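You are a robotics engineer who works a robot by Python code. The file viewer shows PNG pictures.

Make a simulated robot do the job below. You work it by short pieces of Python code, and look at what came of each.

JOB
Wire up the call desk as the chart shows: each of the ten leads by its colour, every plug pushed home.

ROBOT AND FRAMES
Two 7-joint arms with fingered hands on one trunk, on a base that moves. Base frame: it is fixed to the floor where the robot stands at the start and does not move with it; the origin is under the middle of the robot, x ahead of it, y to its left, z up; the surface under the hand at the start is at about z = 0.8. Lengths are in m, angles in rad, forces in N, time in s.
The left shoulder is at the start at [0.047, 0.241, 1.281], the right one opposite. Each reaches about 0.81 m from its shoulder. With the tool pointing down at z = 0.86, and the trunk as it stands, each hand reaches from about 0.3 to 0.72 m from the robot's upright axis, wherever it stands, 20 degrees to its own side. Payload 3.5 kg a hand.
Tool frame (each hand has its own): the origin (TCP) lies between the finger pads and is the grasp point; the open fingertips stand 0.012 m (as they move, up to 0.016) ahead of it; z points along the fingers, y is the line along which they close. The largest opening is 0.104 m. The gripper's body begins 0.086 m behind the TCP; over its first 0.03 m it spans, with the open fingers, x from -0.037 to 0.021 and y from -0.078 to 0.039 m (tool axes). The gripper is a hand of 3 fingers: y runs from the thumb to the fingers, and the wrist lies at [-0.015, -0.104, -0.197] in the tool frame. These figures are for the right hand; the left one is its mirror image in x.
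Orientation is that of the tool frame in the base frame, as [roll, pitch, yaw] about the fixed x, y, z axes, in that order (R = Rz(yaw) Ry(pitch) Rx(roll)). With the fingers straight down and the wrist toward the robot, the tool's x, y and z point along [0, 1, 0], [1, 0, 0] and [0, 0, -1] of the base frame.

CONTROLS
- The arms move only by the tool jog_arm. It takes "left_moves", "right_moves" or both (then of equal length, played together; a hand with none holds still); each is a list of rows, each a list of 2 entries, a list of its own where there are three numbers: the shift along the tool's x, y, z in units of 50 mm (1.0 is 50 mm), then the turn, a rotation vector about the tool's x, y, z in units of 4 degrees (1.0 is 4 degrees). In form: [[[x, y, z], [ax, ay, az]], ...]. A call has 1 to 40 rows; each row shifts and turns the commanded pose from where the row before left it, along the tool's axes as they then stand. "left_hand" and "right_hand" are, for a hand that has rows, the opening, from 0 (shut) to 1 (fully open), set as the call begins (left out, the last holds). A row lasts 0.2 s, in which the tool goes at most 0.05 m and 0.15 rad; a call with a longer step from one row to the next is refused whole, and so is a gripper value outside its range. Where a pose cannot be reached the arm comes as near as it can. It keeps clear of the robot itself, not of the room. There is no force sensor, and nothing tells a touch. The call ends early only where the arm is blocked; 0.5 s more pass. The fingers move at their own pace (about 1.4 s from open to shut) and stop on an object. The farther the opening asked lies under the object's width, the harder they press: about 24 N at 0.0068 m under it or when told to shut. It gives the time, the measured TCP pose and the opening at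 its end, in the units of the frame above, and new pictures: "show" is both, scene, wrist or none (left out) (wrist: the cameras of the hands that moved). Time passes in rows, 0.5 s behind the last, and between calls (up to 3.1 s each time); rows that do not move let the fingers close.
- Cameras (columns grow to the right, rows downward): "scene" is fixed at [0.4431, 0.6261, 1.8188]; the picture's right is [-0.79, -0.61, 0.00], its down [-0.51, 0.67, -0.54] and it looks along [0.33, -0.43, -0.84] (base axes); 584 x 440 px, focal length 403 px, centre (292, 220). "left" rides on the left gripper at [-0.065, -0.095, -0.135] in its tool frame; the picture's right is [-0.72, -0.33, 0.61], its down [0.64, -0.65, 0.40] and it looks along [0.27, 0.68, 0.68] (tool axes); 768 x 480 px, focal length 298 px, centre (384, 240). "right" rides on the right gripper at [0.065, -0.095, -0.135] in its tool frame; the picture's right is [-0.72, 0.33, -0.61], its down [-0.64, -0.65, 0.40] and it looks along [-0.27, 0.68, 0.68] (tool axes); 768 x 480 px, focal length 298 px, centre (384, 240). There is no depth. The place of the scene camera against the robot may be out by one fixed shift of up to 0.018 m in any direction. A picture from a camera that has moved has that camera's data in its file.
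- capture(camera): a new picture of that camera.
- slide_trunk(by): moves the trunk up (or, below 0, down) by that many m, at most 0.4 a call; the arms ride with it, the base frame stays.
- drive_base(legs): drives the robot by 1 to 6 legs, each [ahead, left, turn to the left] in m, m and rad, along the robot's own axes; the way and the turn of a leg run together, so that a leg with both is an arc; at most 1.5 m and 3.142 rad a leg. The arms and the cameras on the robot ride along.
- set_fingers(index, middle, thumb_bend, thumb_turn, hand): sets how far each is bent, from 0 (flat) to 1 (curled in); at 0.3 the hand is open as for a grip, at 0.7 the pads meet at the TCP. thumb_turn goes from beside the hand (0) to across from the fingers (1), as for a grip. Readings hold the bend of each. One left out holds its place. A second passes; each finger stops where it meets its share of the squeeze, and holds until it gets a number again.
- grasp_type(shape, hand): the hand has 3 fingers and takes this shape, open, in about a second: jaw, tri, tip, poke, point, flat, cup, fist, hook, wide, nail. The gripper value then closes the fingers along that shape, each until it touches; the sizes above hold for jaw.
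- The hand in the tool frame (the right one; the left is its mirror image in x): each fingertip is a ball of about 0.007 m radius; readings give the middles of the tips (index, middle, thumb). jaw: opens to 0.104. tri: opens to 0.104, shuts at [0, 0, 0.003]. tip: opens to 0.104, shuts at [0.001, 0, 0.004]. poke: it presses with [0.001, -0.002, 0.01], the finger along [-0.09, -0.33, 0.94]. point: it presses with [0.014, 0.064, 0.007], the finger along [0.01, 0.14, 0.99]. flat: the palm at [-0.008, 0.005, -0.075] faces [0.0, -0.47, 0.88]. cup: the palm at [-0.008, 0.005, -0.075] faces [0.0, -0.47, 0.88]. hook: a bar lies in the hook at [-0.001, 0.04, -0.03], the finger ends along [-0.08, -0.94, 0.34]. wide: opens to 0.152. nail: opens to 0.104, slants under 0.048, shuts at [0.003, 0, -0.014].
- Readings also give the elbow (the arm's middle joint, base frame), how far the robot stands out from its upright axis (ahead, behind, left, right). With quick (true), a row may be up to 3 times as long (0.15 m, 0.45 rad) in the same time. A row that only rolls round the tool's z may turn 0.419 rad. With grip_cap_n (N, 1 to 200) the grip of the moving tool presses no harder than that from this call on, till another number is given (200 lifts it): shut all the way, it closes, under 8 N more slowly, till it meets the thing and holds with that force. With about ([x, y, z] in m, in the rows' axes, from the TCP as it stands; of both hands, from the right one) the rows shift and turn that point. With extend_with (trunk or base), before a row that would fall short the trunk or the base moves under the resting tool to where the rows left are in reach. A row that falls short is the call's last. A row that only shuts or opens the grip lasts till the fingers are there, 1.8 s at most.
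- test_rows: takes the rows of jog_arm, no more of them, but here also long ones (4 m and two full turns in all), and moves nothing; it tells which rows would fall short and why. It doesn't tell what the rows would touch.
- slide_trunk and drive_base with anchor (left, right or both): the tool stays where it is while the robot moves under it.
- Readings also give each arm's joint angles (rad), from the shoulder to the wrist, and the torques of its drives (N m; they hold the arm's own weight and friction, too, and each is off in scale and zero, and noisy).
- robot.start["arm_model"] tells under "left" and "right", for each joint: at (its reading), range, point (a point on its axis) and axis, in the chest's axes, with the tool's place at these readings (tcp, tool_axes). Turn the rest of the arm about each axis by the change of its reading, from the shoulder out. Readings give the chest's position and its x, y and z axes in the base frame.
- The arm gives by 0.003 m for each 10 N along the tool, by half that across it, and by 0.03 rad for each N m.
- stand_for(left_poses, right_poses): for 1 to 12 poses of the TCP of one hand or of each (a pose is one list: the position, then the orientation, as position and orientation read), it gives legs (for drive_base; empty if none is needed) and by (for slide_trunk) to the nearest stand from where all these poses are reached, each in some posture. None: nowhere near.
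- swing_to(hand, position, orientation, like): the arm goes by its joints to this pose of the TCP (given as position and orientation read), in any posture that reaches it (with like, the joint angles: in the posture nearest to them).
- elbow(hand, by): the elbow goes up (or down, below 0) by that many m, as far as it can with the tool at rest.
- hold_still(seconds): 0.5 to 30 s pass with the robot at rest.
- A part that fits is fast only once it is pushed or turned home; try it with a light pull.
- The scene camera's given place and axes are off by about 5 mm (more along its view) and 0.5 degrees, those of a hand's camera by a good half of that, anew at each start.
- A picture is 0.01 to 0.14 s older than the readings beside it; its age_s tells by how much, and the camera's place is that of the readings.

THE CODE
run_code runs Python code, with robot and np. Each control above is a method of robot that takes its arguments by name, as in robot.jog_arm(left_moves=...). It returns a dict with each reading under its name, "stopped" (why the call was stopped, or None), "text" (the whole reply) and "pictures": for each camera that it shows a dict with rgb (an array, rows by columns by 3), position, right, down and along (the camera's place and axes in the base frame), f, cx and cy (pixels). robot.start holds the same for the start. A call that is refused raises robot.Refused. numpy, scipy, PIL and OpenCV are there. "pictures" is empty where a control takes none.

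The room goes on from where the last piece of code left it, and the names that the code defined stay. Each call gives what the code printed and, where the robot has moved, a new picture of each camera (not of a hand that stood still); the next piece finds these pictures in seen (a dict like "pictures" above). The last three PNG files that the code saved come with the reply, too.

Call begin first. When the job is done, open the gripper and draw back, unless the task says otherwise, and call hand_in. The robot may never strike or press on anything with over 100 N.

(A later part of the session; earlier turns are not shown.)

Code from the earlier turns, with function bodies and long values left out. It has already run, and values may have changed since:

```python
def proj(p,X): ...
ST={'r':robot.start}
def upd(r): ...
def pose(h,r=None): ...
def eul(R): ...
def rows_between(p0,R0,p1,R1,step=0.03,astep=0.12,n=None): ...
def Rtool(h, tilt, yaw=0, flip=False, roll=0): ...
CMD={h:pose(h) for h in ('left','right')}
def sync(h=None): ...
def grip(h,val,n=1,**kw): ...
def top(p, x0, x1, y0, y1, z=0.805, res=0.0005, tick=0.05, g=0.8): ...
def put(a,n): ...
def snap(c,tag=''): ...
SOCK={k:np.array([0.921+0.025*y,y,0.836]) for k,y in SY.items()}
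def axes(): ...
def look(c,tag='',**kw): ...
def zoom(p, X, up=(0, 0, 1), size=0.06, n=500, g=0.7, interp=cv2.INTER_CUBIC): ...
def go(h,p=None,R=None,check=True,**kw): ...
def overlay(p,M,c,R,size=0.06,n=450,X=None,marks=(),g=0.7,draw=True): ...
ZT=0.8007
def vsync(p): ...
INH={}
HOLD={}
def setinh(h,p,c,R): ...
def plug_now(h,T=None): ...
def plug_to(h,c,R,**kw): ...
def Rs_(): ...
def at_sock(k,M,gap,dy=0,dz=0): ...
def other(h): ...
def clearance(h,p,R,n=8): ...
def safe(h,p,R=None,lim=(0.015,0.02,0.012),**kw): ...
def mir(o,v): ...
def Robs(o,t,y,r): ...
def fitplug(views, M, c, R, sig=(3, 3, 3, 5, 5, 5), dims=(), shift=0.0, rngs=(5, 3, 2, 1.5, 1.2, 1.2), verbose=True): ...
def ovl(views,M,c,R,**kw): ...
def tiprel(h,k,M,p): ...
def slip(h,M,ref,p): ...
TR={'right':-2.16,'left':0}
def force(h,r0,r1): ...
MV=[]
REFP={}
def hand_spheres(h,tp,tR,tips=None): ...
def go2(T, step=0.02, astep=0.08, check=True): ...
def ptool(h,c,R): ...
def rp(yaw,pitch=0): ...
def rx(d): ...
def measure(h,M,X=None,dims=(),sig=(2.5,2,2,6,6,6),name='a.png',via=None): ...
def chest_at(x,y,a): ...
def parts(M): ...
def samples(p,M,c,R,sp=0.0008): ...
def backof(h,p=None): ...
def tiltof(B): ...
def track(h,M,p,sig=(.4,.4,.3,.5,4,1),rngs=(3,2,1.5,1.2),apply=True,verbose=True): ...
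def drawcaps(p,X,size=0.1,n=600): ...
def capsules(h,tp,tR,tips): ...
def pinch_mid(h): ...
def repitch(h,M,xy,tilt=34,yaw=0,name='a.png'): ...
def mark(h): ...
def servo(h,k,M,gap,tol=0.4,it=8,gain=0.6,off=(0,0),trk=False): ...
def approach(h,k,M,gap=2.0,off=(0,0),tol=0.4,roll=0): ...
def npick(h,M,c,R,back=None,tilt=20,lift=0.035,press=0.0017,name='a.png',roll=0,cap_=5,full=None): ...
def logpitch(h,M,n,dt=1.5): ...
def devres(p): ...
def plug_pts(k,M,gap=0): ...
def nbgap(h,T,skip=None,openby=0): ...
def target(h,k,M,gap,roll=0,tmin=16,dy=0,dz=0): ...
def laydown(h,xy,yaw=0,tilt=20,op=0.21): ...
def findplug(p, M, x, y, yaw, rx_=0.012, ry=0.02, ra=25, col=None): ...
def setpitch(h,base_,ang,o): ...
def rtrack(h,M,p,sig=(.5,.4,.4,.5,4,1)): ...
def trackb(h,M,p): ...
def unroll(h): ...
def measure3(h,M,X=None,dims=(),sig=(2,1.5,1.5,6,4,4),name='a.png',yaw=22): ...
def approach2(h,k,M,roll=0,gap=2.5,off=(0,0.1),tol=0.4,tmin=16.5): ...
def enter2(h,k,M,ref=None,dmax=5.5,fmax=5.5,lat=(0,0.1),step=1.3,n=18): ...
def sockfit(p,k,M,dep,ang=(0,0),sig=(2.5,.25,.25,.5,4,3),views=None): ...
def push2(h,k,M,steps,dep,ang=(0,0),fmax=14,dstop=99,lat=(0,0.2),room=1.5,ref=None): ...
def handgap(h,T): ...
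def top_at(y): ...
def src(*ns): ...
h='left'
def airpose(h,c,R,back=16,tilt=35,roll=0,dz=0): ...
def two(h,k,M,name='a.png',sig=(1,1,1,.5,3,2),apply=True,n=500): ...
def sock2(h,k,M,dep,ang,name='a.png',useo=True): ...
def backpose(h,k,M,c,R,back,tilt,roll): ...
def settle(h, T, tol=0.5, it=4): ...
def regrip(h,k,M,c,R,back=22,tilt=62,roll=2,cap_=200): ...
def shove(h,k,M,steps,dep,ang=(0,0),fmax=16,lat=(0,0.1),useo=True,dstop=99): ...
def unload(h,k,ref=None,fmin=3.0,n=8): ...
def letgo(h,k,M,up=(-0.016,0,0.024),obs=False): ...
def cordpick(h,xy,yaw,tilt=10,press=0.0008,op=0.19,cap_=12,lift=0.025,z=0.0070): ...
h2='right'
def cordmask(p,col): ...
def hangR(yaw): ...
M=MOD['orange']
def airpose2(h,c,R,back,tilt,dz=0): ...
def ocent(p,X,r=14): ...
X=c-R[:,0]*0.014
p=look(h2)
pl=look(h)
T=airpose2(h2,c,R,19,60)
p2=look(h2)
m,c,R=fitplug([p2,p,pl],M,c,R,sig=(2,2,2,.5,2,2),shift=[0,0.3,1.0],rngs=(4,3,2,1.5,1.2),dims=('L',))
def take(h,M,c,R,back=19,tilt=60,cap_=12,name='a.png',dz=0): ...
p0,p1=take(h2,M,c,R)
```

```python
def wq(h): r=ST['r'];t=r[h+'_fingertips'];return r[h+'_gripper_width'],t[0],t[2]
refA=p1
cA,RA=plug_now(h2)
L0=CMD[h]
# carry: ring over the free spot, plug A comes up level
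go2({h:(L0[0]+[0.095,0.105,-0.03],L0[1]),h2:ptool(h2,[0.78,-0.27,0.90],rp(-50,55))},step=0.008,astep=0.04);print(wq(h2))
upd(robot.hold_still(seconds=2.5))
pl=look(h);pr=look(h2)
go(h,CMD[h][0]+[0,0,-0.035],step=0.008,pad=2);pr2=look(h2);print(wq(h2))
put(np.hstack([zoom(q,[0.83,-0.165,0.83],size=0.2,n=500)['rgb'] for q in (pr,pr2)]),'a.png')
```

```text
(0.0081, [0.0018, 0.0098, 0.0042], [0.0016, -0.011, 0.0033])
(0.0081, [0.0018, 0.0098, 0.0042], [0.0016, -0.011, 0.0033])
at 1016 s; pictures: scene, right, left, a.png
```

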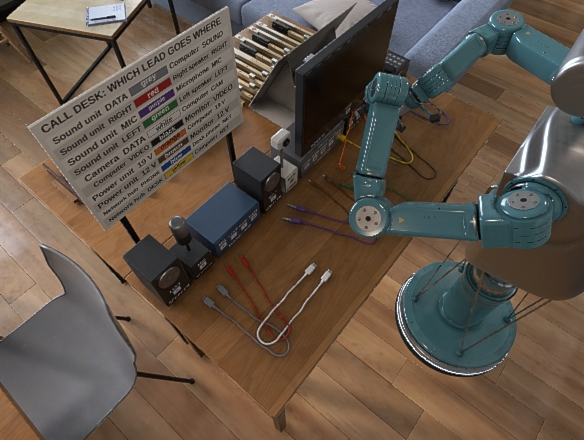

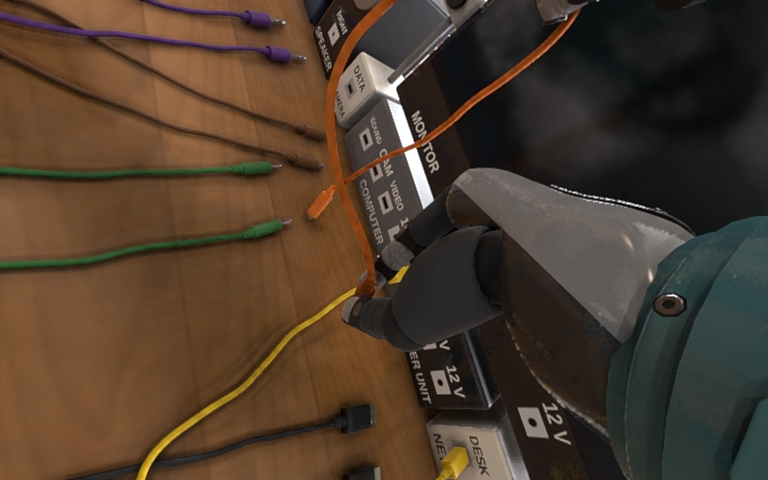

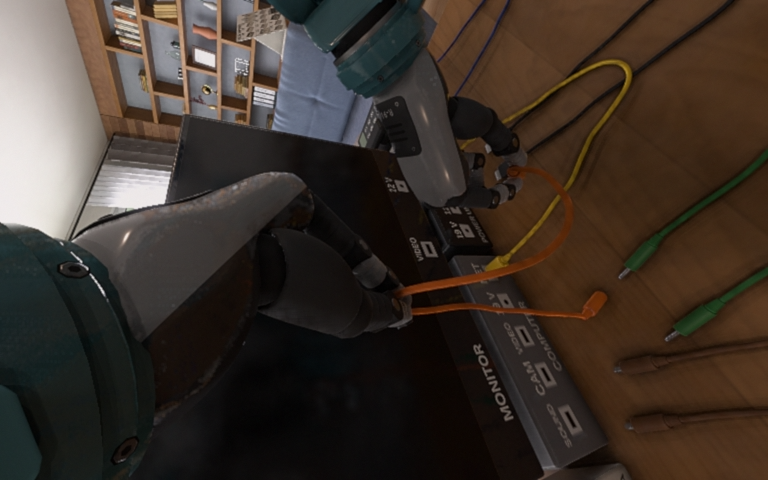

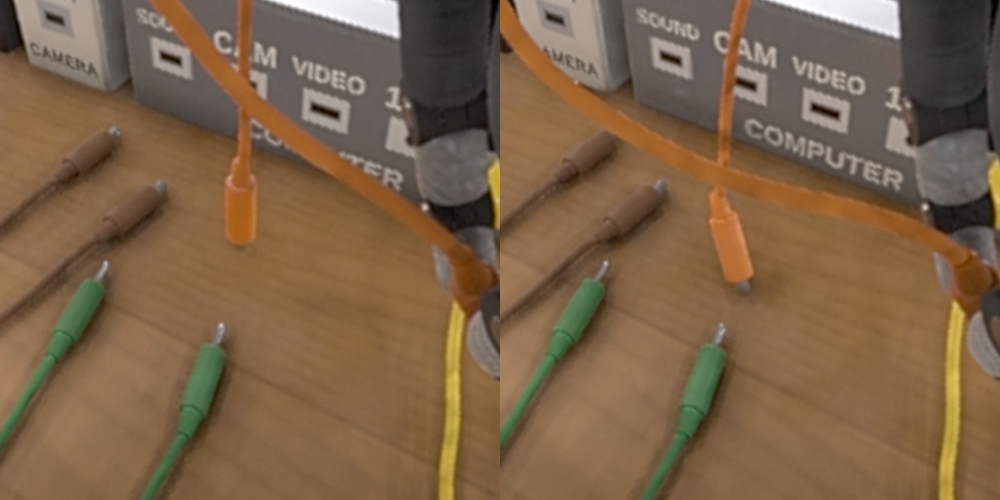

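```python
go(h,[0.80,-0.168,1.07],step=0.008)
go2({h:([0.73,-0.19,1.025],CMD[h][1]),h2:ptool(h2,[0.78,-0.34,0.89],rp(-25,25))},step=0.008,astep=0.04);pr=look(h2)
go2({h:([0.665,-0.21,0.94],CMD[h][1]),h2:ptool(h2,[0.78,-0.35,0.88],rp(-8,8))},step=0.008,astep=0.04);pr2=look(h2)
go(h,[0.635,-0.23,0.85],step=0.008,pad=1);pr3=look(h2);print(wq(h2))
put(np.hstack([zoom(q,[0.80,-0.175,0.81],size=0.2,n=450)['rgb'] for q in (pr,pr2,pr3)]),'a.png')
```

```text
(0.008, [0.0018, 0.0098, 0.0042], [0.0016, -0.011, 0.0033])
at 1028 s; pictures: scene, right, left, a.png
```

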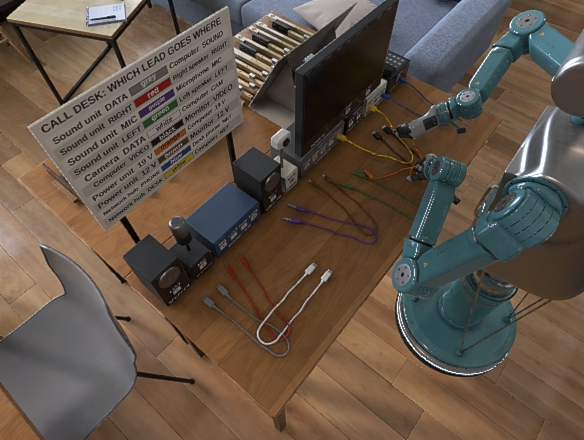

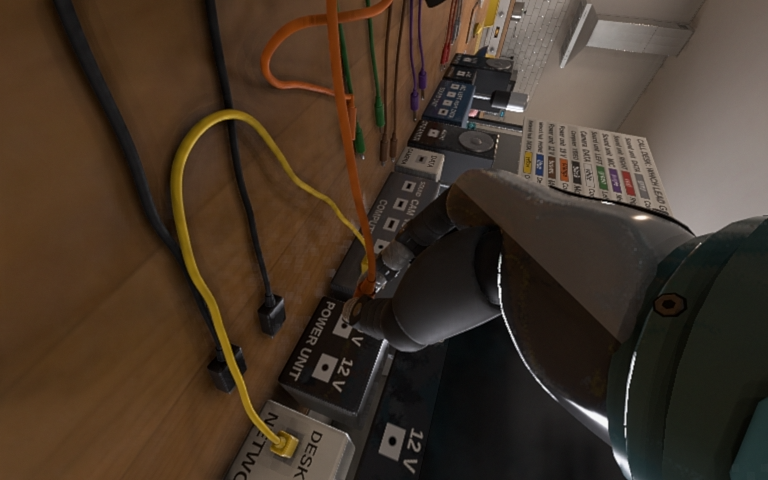

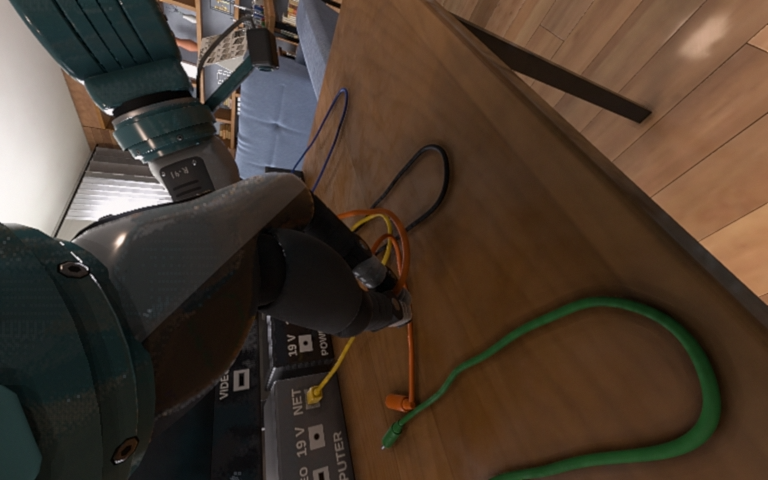

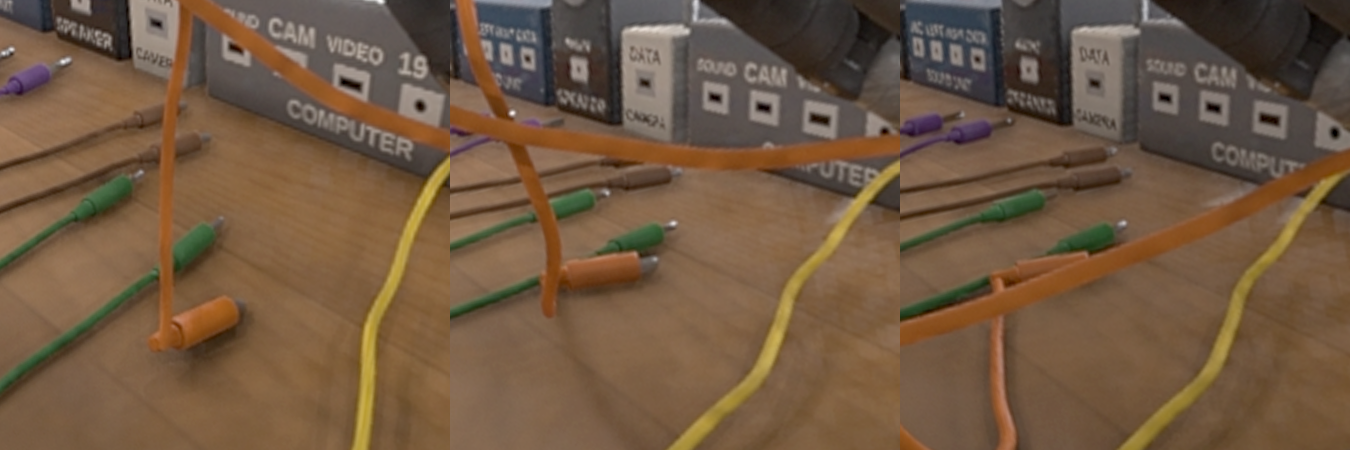

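```python
go(h,[0.625,-0.23,0.83],step=0.008)
grip(h,0.35,n=4,grip_cap_n=200)
go(h,[0.615,-0.22,0.89],step=0.012,pad=1)
safe(h,[0.72,-0.10,0.96],Rtool(h,35),grip=0.2,lim=(0.008,0.012,0.008));print(ST['r']['left_joint angles'])
ra=robot.start['arm_model']['left'];print([ (j.get('range')) for j in (ra['joints'] if isinstance(ra,dict) and 'joints' in ra else [])] or ra)
pl=look(h);print(wq(h2))
put(top(pl,0.92,0.55,-0.05,-0.45,res=0.0006),'a.png')
```

```text
Traceback (most recent call last):
  File "code138", line 4, in <module>
    go(h,[0.615,-0.22,0.89],step=0.012,pad=1)
    ~~^^^^^^^^^^^^^^^^^^^^^^^^^^^^^^^^^^^^^^^
  File "code21", line 7, in go
    if not ok: raise RuntimeError('no reach: '+t[:600])
               ^^^^^^^^^^^^^^^^^^^^^^^^^^^^^^^^^^^^^^^^
RuntimeError: no reach: left hand would fall short: row 2 (row 2: joint 4, 5 at its end (1 is at the shoulder); short by 0.03 m and 0.0 rad; the last pose is in reach with the trunk moved by 0.05 m; with extend_with the robot looks for a place from which the rows are in reach)
left fingertips at the last pose, as now bent (base frame): [[0.619, -0.243, 0.889], [0.597, -0.218, 0.938], [0.61, -0.193, 0.89]]
at 1032 s; pictures: scene, left
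```

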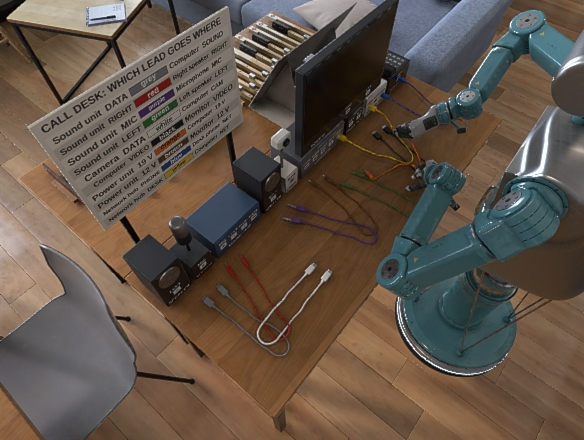

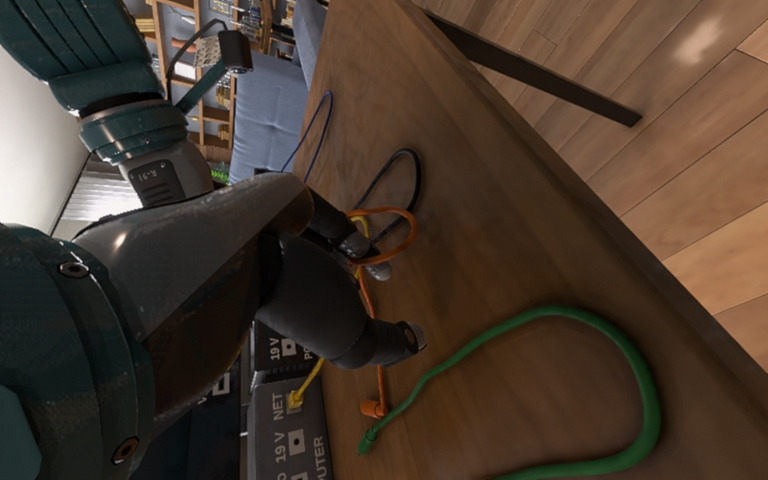

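```python
go(h,[0.64,-0.24,0.86],step=0.01,pad=1)
go(h,[0.68,-0.22,0.90],step=0.012,pad=1);pl=look(h)
put(pl['rgb'],'b.png')
print(ST['r']['left_joint angles'],wq(h2))
ra=robot.start['arm_model']['left'];print(str(ra)[:1500])
```

```text
[0.71, 0.391, -0.808, 2.386, -2.616, 1.56, 2.784] (0.0079, [0.0018, 0.0098, 0.0042], [0.0032, -0.0118, 0.0026])
{'at': [0.34662, 0.53739, -0.05131, 2.5035, 0.52552, -1.99404, 0.50021], 'range': [[-1.15192, 2.96706], [-0.40143, 2.56563], [-2.56563, 2.56563], [0.03491, 2.51327], [-2.86234, 2.86234], [-2.00713, 2.00713], [-3.00197, 3.00197]], 'point': [[0.02, 0.1735, 0.0], [0.02, 0.2405, 0.0], [0.0464, 0.2868, -0.0731], [0.1353, 0.3937, -0.2346], [0.1916, 0.3624, -0.1667], [0.2541, 0.2796, -0.0083], [0.2904, 0.2796, -0.0497]], 'axis': [[0.0, -1.0, 0.0], [0.9405, 0.0, 0.3398], [-0.2919, -0.5119, 0.8079], [0.1255, -0.8579, -0.4983], [-0.3304, 0.4374, -0.8364], [-0.3606, -0.8774, -0.3164], [-0.6596, 0.0001, 0.7516]], 'slides': [False, False, False, False, False, False, False], 'tcp': [0.373, 0.2645, -0.1973], 'tool_axes': [[0.0001, 1.0, 0.0], [0.9972, -0.0001, 0.0744], [0.0744, 0.0, -0.9972]]}
at 1034 s; pictures: scene, left, b.png
```

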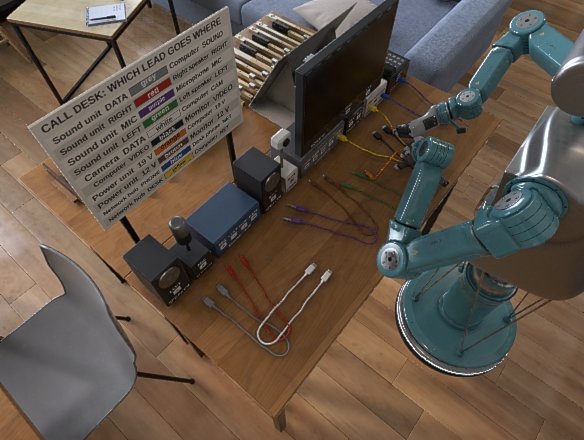

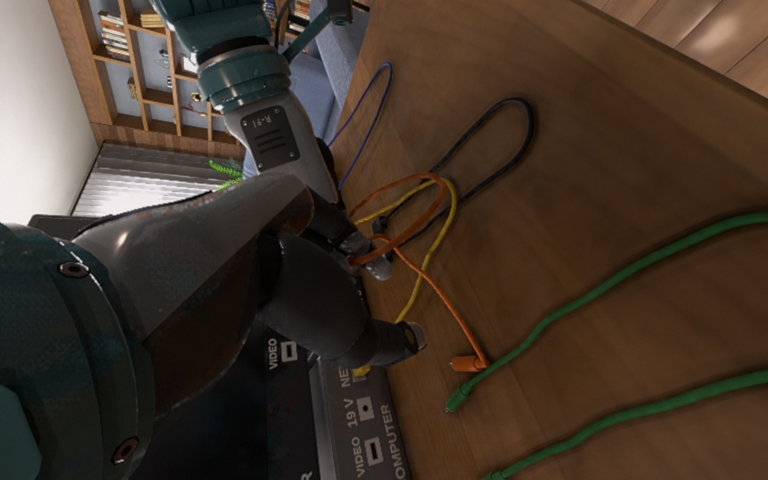

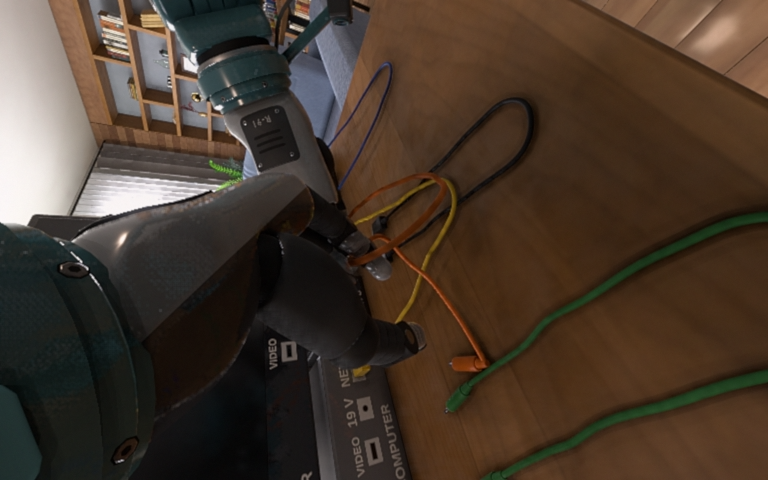

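```python
print(clearance(h,CMD[h][0]+[0,0,0.03],CMD[h][1]))
go(h,CMD[h][0]+[0,0.0,-0.03],step=0.01)
grip(h,0.85,n=4);pl=look(h)
go(h,CMD[h][0]+[0.0,0.005,0.06],step=0.012,pad=1);pl2=look(h)
put(np.vstack([pl['rgb'],pl2['rgb']]),'b.png');print(wq(h2))
```

```text
[0.2198 0.0926 0.0317]
(0.0078, [0.0018, 0.0098, 0.0042], [0.0019, -0.0108, 0.0032])
at 1039 s; pictures: scene, left, b.png
```

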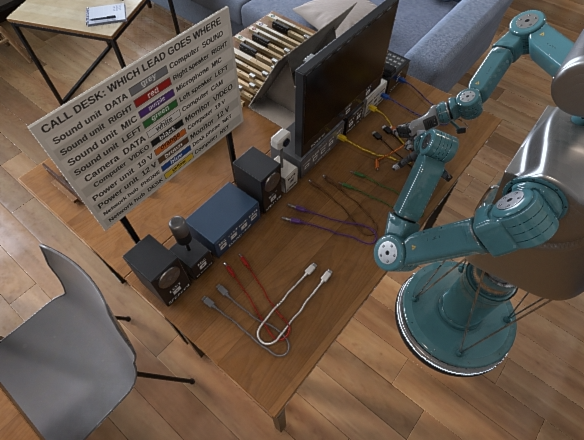

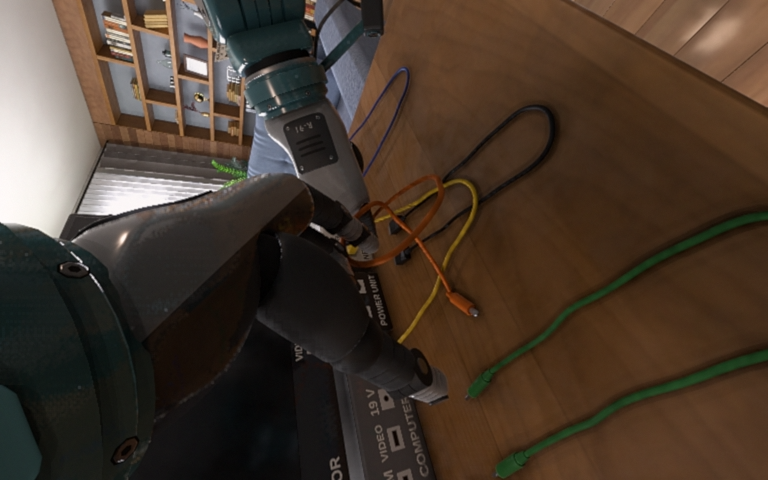

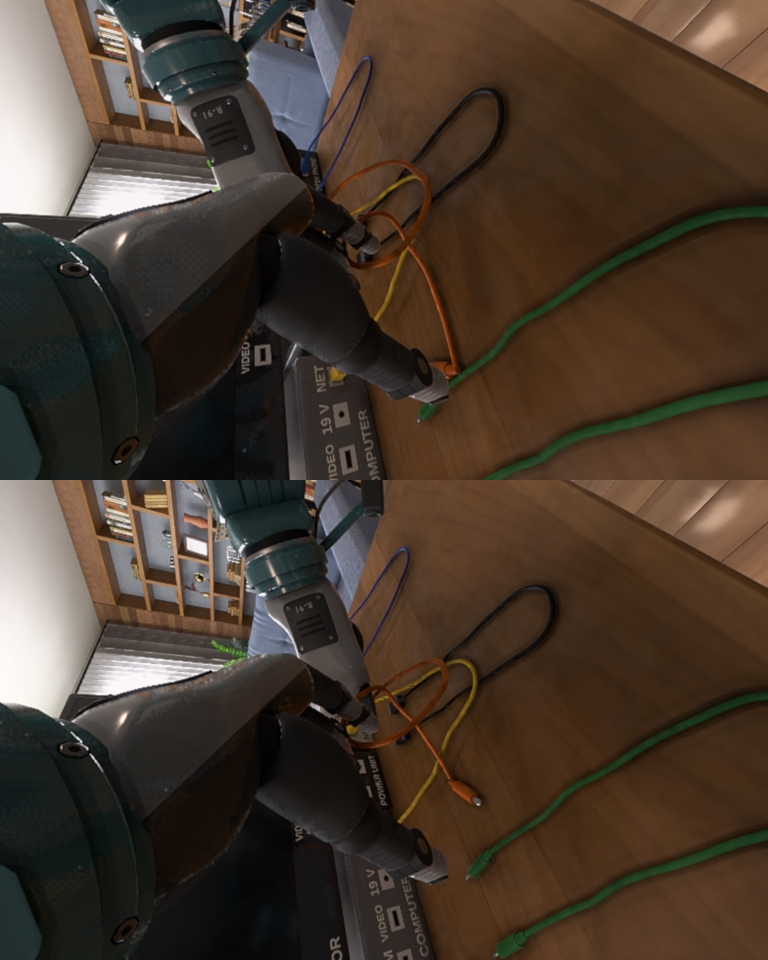

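```python
go(h,CMD[h][0]+[0,0.0,-0.06],step=0.012)
upd(robot.set_fingers(middle=0.28,hand=h));print(ST['r']['left_fingertips']);pl=look(h)
go(h,CMD[h][0]+[0.0,0.0,0.06],step=0.012,pad=1);pl2=look(h)
put(np.vstack([pl['rgb'],pl2['rgb']]),'b.png');print(wq(h2))
```

```text
[[0.0002, 0.0504, 0.0044], [0.0105, 0.0113, -0.0202], [-0.0002, -0.0526, 0.004]]
(0.0078, [0.0018, 0.0098, 0.0042], [0.0019, -0.0108, 0.0032])
at 1045 s; pictures: scene, b.png
```

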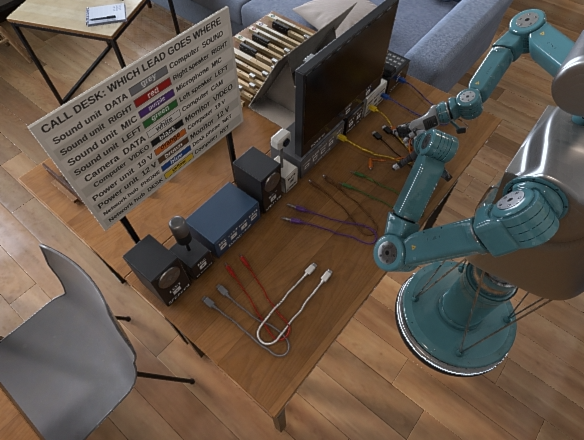

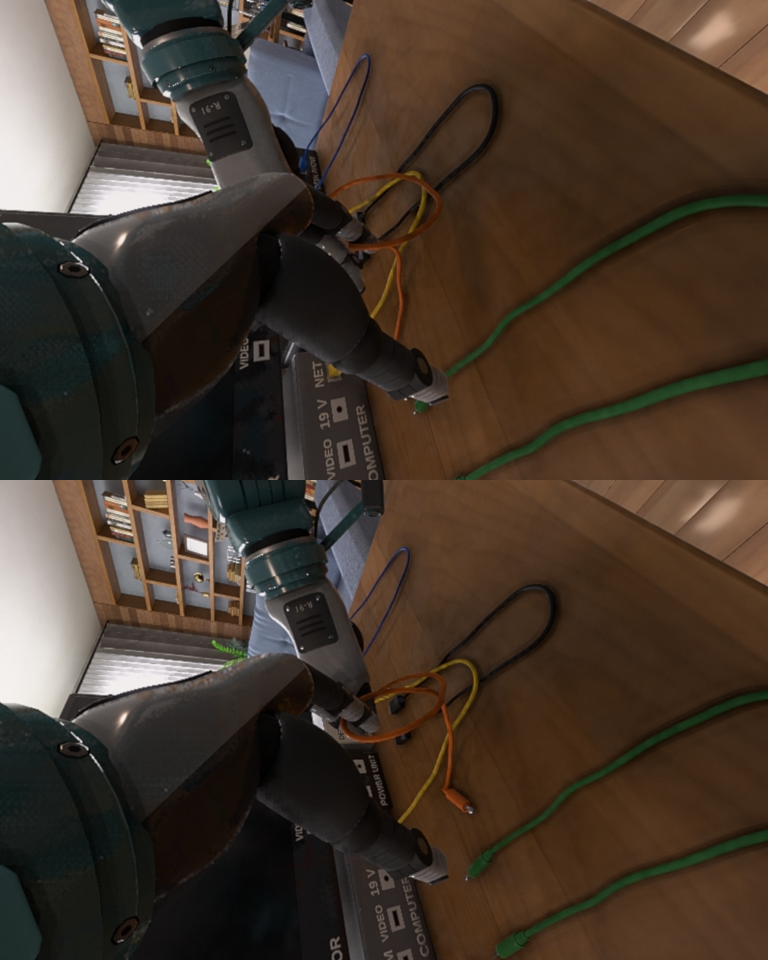

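```python
pr=look(h2);ps=snap('scene');print(ST['r']['left_fingertips'],ST['r']['left_bend'])
X=[0.70,-0.29,0.90]
put(np.hstack([zoom(q,X,size=0.25,n=600)['rgb'] for q in (pl2,ps)]),'a.png');put(pr['rgb'],'b.png')
```

```text
[[-0.001, 0.0519, 0.004], [0.012, 0.0511, 0.0007], [-0.0002, -0.0526, 0.004]] [0.35, 0.37, 0.35, 0.98]
at 1046 s; pictures: a.png, b.png
```

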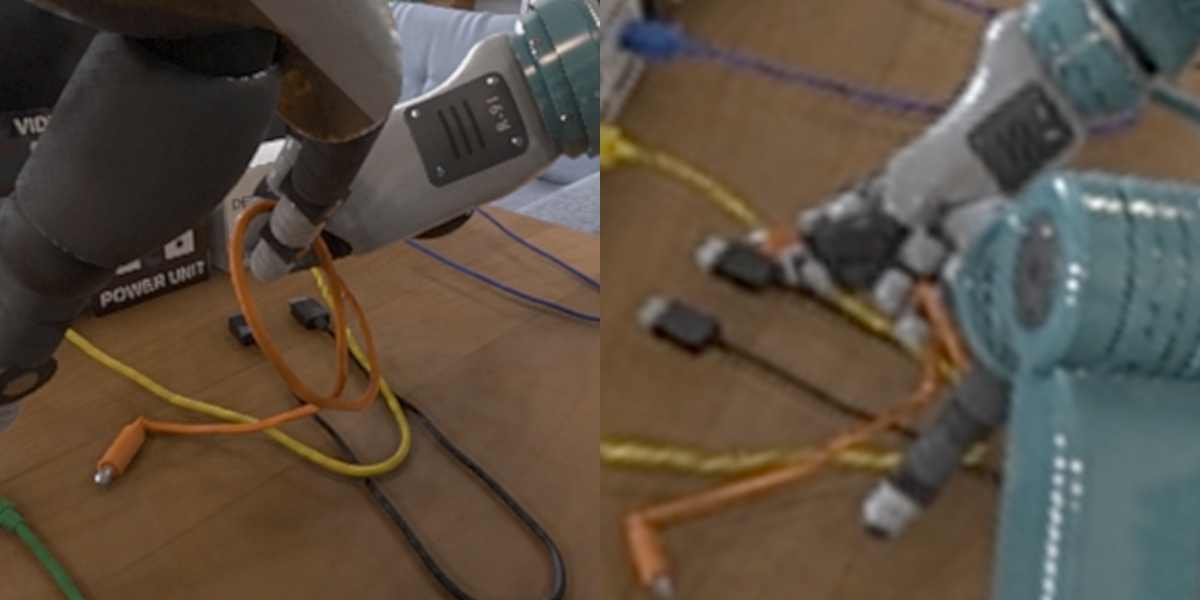

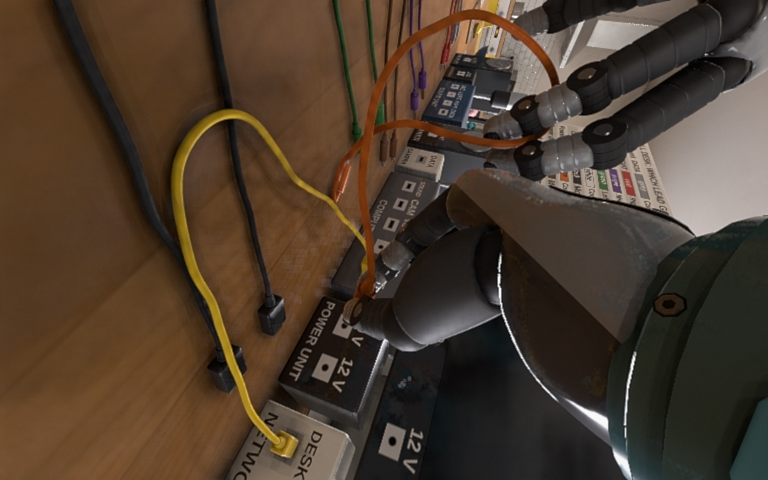

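```python
go(h,[0.67,-0.185,0.885],Rtool(h,15,yaw=10,roll=8),step=0.012,pad=1)
upd(robot.set_fingers(middle=0.08,index=0.42,hand=h));upd(robot.hold_still(seconds=0.8));print(ST['r']['left_fingertips']);pr=look(h2)
go(h,CMD[h][0]+[0.01,0.015,0.05],step=0.012,pad=1);pr2=look(h2)
put(np.vstack([pr['rgb'],pr2['rgb']]),'b.png');print(wq(h2))
```

```text
[[-0.0067, 0.0422, 0.0037], [0.0118, 0.0954, -0.0093], [-0.0002, -0.0526, 0.004]]
(0.0078, [0.0018, 0.0098, 0.0042], [0.002, -0.0109, 0.0033])
at 1051 s; pictures: scene, left, b.png
```

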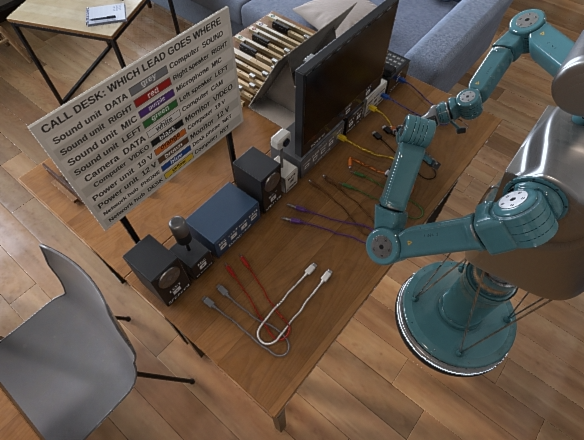

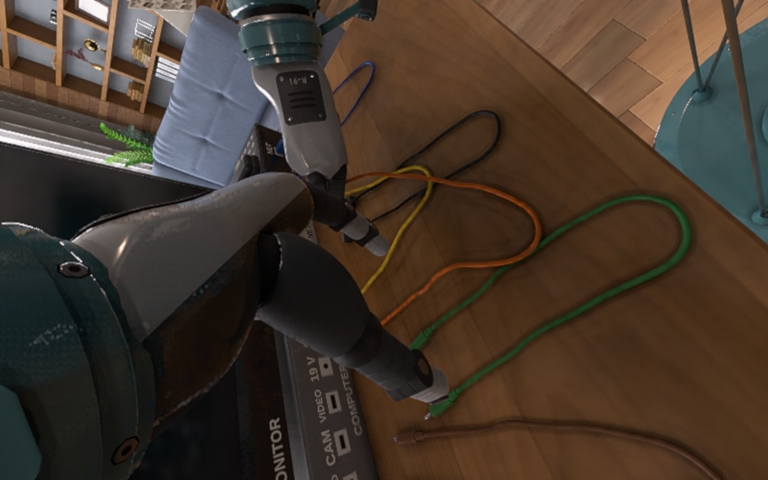

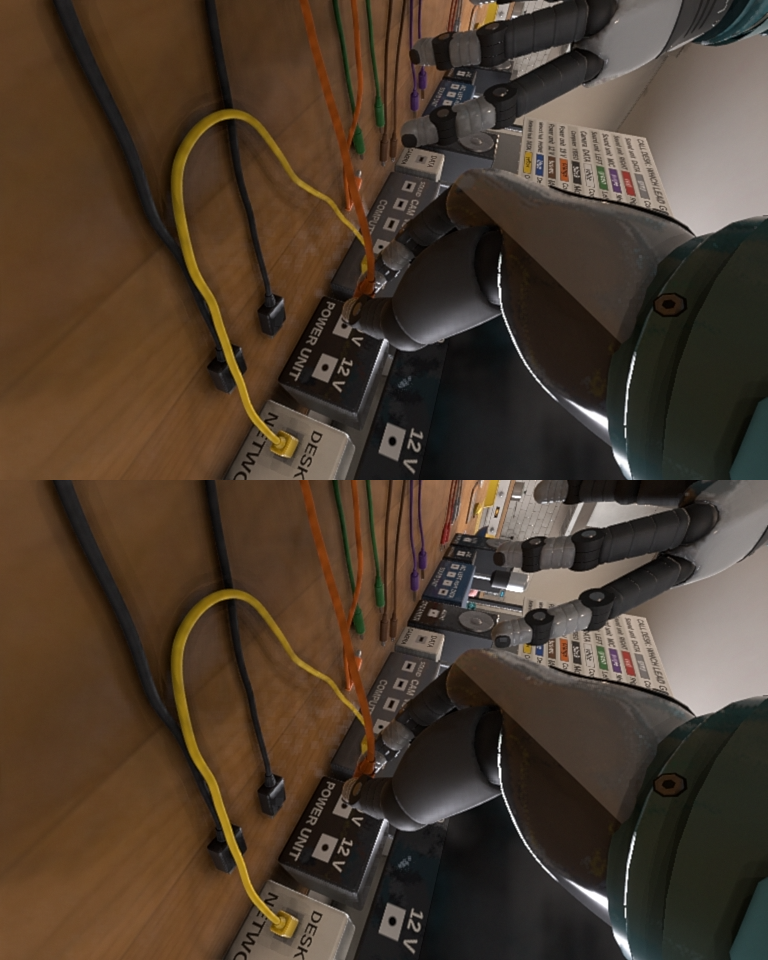

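```python
safe(h,[0.70,-0.03,1.0],Rtool(h,20,yaw=10),lim=(0.008,0.012,0.008))
upd(robot.grasp_type(shape='tip',hand=h));grip(h,0.2,n=3)
def unflip(h,p,R,like=(1.1,0.55,-1.3,2.0,0.2,-1.0,0.2)):
    r=upd(robot.swing_to(hand=h,position=[float(v) for v in p],orientation=[float(v) for v in eul(R)],like=list(like)));sync(h);print(r[h+'_joint angles'],pose(h)[0]-p)
    CMD[h]=(np.array(p,float),R)
unflip(h,np.array([0.70,-0.03,1.0]),Rtool(h,30));print(wq(h2))
```

```text
[0.723, 1.066, -0.229, 2.314, 1.531, -1.325, -0.822] [-0.0005 -0.0006  0.0005]
(0.0078, [0.0018, 0.0098, 0.0042], [0.002, -0.0109, 0.0033])
at 1060 s; pictures: scene, left
```

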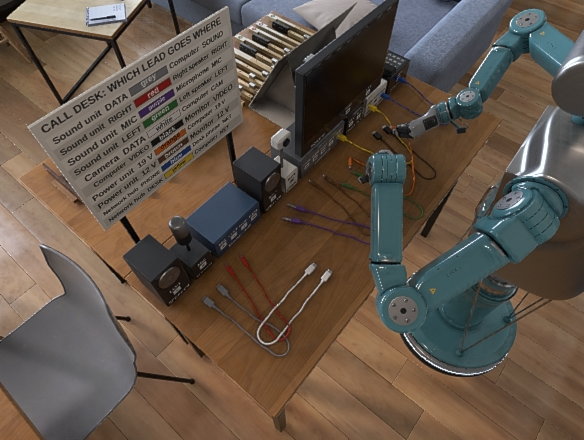

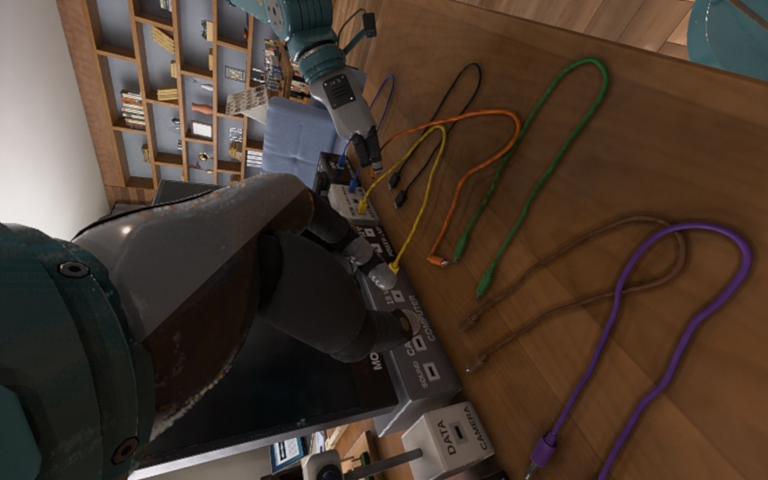

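```python
h='right';o='left';k='p19'
unroll(h)
safe(o,[0.78,-0.16,0.94],Robs(o,42,-12,-12))
m,c,R=measure(h,M,X=[0.765,-0.32,0.87],sig=(2.5,2,2,6,8,8))
print(wq(h),tiltof(INH[h][1]),backof(h))
```

```text
nk [35, 32, 30]
fit c [ 0.7649 -0.3185  0.8687] rpy [-0.1  2.7  8.7] n 530 q 0.66 sd [0.3 0.3 0.2 0.  0.3 0.2] {} sh [0.  0.3 0.4]
in hand (roll,pitch,yaw vs tilt 35): [-0.9 27.9 -2. ] [-6.7  0.3 19.4]
(0.0068, [0.0019, 0.0107, 0.0042], [0.001, -0.0099, 0.0024]) 62.93466478390578 18.0165672493336
at 1070 s; pictures: scene, right, left, a.png
```

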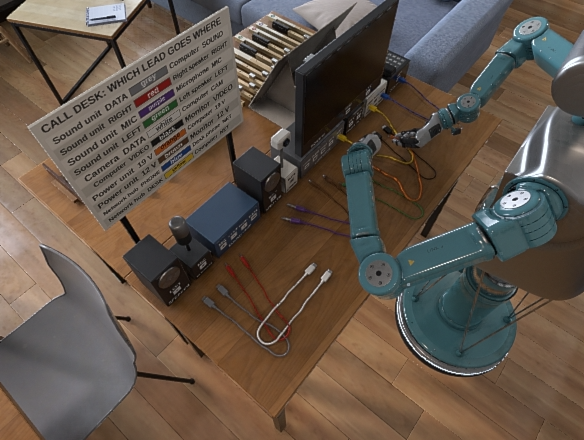

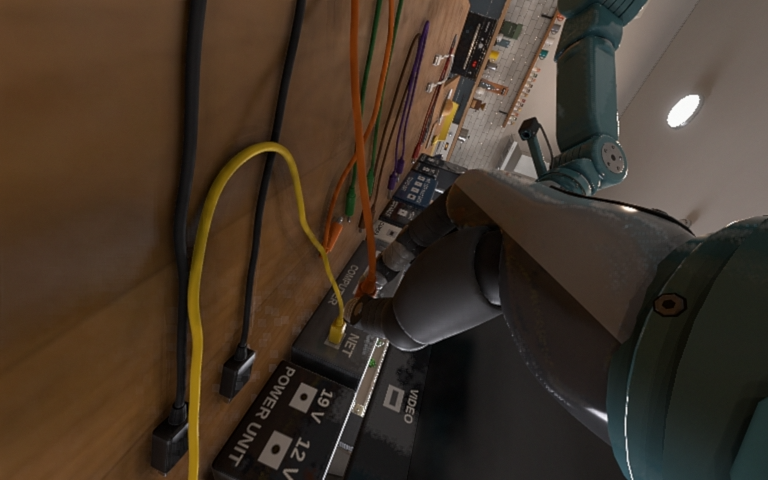

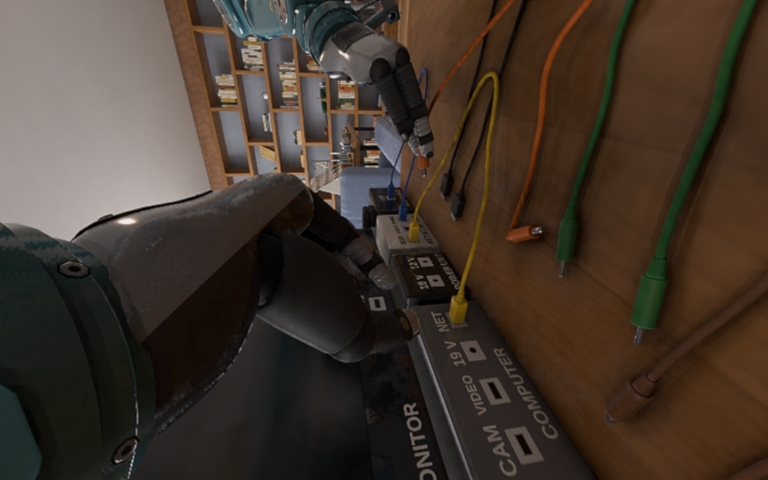

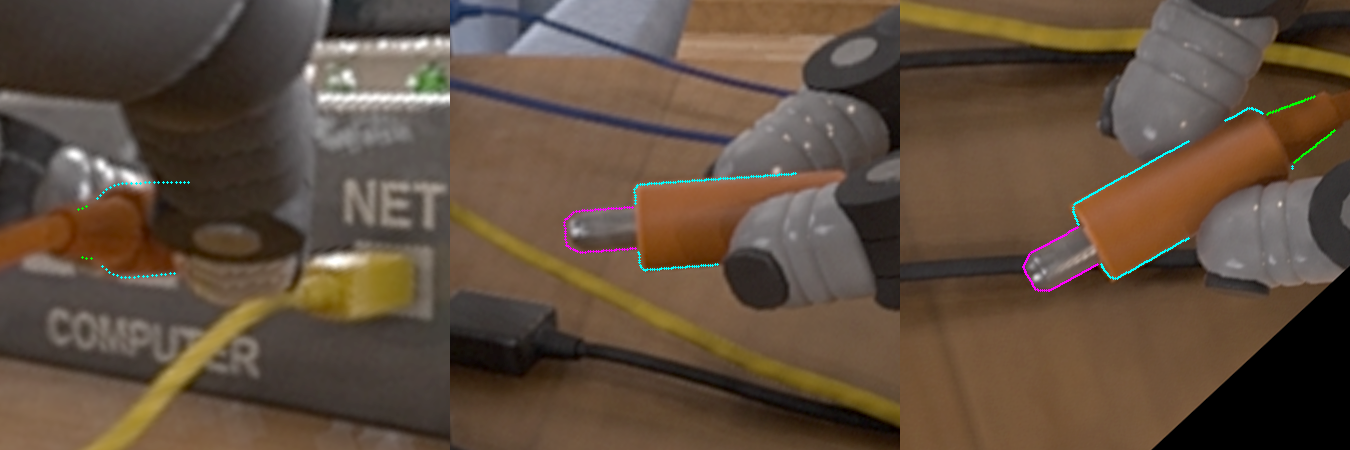

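```python
def nudge(h,d,dR=None,about=None,n=1,pad=1,**kw):
    p0,R0=CMD[h];p,R=p0,R0
    if dR is not None:
        p=about+dR@(p-about);R=dR@R
    p=p+np.array(d);rows=rows_between(p0,R0,p,R,0.03,0.1,n)+[[[0,0,0],[0,0,0]]]*pad
    r=upd(robot.jog_arm(**{h+'_moves':rows},**kw));CMD[h]=(p,R)
    if r.get('stopped') or np.linalg.norm(pose(h)[0]-p)>0.025:print('OFF',pose(h)[0]-p,r['text'][-300:])
    return r
def watchpose(o,k,dy=0.105): return SOCK[k]+mir(o,[-0.072,dy,0.065]),Robs(o,50,-25,-20)
def lineup(h,k,M,roll=0,gap=2.5,tol=0.45,dy=0.105):
    o=other(h);Rt=Rs_()@rx(roll)
    if M['t']!='box':unroll(h)
    safe(o,*watchpose(o,k,dy),lim=(0.010,0.018,0.006))
    T=ptool(h,at_sock(k,M,-M['l']),Rt);Q,r=hand_spheres(h,*T,tips=ST['r'][h+'_fingertips'])
    print('at home: neighbours',nbgap(h,T,openby=0.004),'face %.1f'%handgap(h,T),'desk %.1f'%(((Q[:,2]-r).min()-ZT)*1e3))
    safe(h,*ptool(h,at_sock(k,M,30,dz=8),Rt),step=0.012,astep=0.05,lim=(0.0,0.006,0.004))
    p=look(h)
    if p['nk']>=8:vsync(p)
    plug_to(h,at_sock(k,M,8),Rt,step=0.008,pad=1);p=look(h)
    if p['nk']>=8:vsync(p)
    plug_to(h,at_sock(k,M,gap+0.8),Rt,step=0.004,pad=1)
    print('q',ST['r'][h+'_joint angles'],'slip',np.round(slip(h,M,MV[0],p)[0],2))
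    p,d=servo(h,k,M,gap,tol=tol,it=4,off=(0,0.1));REFP[h]=p;TR[h]=d[0]
    return two(h,k,M,apply=False)
p,po=lineup(h,k,M,roll=-5)
```

```text
at home: neighbours {'cNET': 34.3, 'hDESK': 67.1} face 10.3 desk 28.7
q [1.576, 0.555, -1.998, 1.71, -0.223, -0.501, 0.464] slip [1.97 0.35]
  servo [-3.87 -0.3  -0.13] [0.1 0. ] 33 sd 0.13 
  servo [-2.91  0.46 -0.28] [0.1 0. ] 33 sd 0.12 
  servo [-2.2  -0.13 -0.28] [0.1 0. ] 33 sd 0.13 
two: tip [-1.73 -0.35 -0.92] [ 0.7 -0. ] q 0.54 was [-2.2  -0.13 -0.29] w 0.0068
at 1077 s; pictures: scene, right, left, a.png
```

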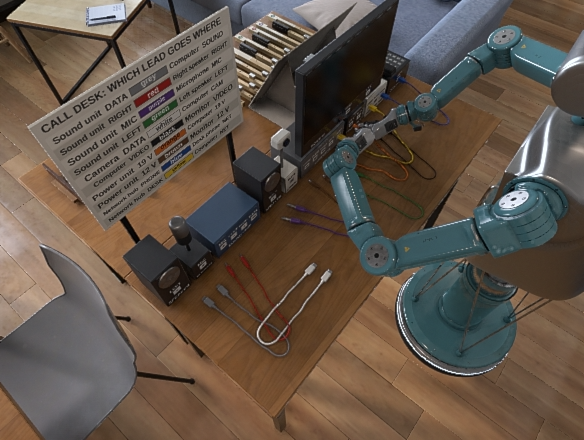

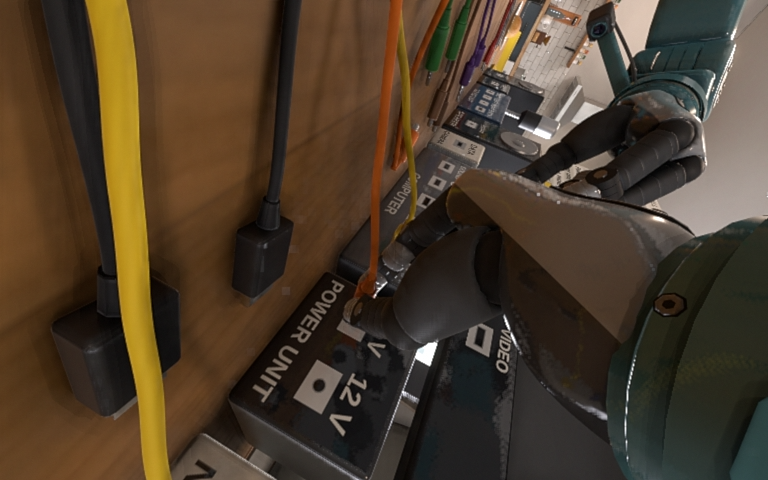

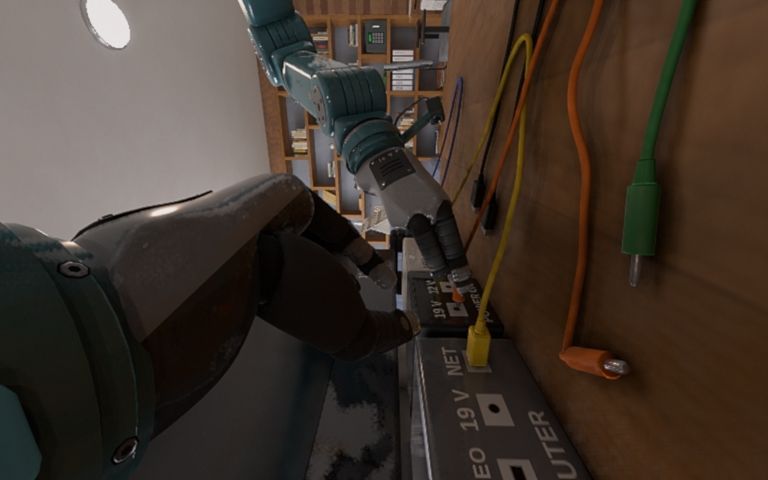

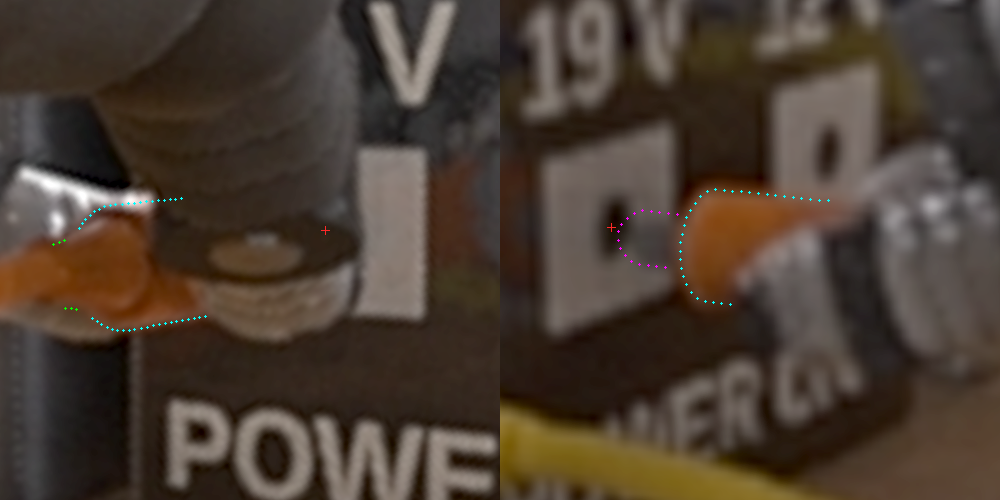

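```python
def drive_in(h,k,M,fmax=17,lat=(0,0.2),n=26,f0=7.5,full=200):
    ref=REFP[h];ex,ey,ez=axes();p=look(h);d=tiprel(h,k,M,p)[0];F=Rs_().T@force(h,ref['r'],p['r'])[0];tight=TIGHT.get(h,False);x0=ref['r'][h+'_fingertips'][0][0]
    for i in range(n):
        s=1.4 if d[0]<2.5 else 2.2
        er=np.clip((np.array(lat)-d[1:])*0.6,-1,1)
        nudge(h,(ex*s+ey*er[0]+ez*er[1])*1e-3);p=look(h);d=tiprel(h,k,M,p)[0];F=Rs_().T@force(h,ref['r'],p['r'])[0];t=p['r'][h+'_fingertips']
        print('tool',np.round(d,1),'F',np.round(F,1),'w',p['r'][h+'_gripper_width'],'x',t[0][0],t[2][0],'span %.1f'%((t[0][1]-t[2][1])*1e3),p['nk'])
        if abs(t[0][0]-x0)>0.005 or t[0][1]-t[2][1]<0.0145:print('FINGER GAVE');return 'gave',d,F
        if not tight:
            if d[0]>2.6:grip(h,0,n=2,grip_cap_n=full);tight=TIGHT[h]=True
            elif F[0]>f0:print('NOT ENTERED');return 'out',d,F
        if F[0]>fmax:return 'force',d,F
        if d[0]>M['l']+3:return 'deep',d,F
    return 'steps',d,F
TIGHT={}
res=drive_in(h,k,M);print(res)
p,dp,an,q,c,R=sock2(h,k,M,min(res[1][0],M['l']),(0,0));print(dp,an,q)
```

```text
tool [-0.7 -0.4 -0.4] F [ 2.6  2.3 -1.8] w 0.0068 x 0.0019 0.001 span 20.6 32
tool [ 0.6 -0.5  0.6] F [ 2.6  2.2 -1.8] w 0.0068 x 0.0019 0.0009 span 21.9 33
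tool [0.8 0.6 0.6] F [ 0.7 -0.3  0.4] w 0.0068 x 0.0019 0.0009 span 21.9 29
tool [ 1.8  0.2 -0.1] F [ 3.5  0.2 -0.8] w 0.0068 x 0.0019 0.0011 span 21.0 34
tool [ 2.8  0.3 -0.2] F [ 5.5  0.7 -1. ] w 0.0068 x 0.0019 0.0018 span 20.8 34
tool [4.4 0.8 0.6] F [ 7.3  0.  -1.3] w 0.006 x 0.0006 0.0032 span 18.4 33
tool [5.6 1.3 0.3] F [10.3  0.4 -1.5] w 0.0061 x 0.0006 0.0032 span 18.4 35
tool [6.  1.1 0. ] F [13.9  1.7 -3. ] w 0.0061 x 0.0006 0.0032 span 18.4 34
tool [ 7.1  0.9 -0.2] F [13.6 -1.  -1. ] w 0.0061 x 0.0006 0.0032 span 18.4 32
tool [10.6  0.1 -0.1] F [14.4  0.2 -2.9] w 0.006 x 0.0006 0.0021 span 18.5 30
tool [11.   0.6 -0.3] F [18.   0.9 -3.8] w 0.006 x 0.0006 0.0021 span 18.5 32
('force', array([10.9577,  0.5571, -0.3297]), array([18.0081,  0.8679, -3.8002]))
9.012463122027091 [-1.101   0.0435] 0.46476063348593327
at 1084 s; pictures: scene, right, a.png
```

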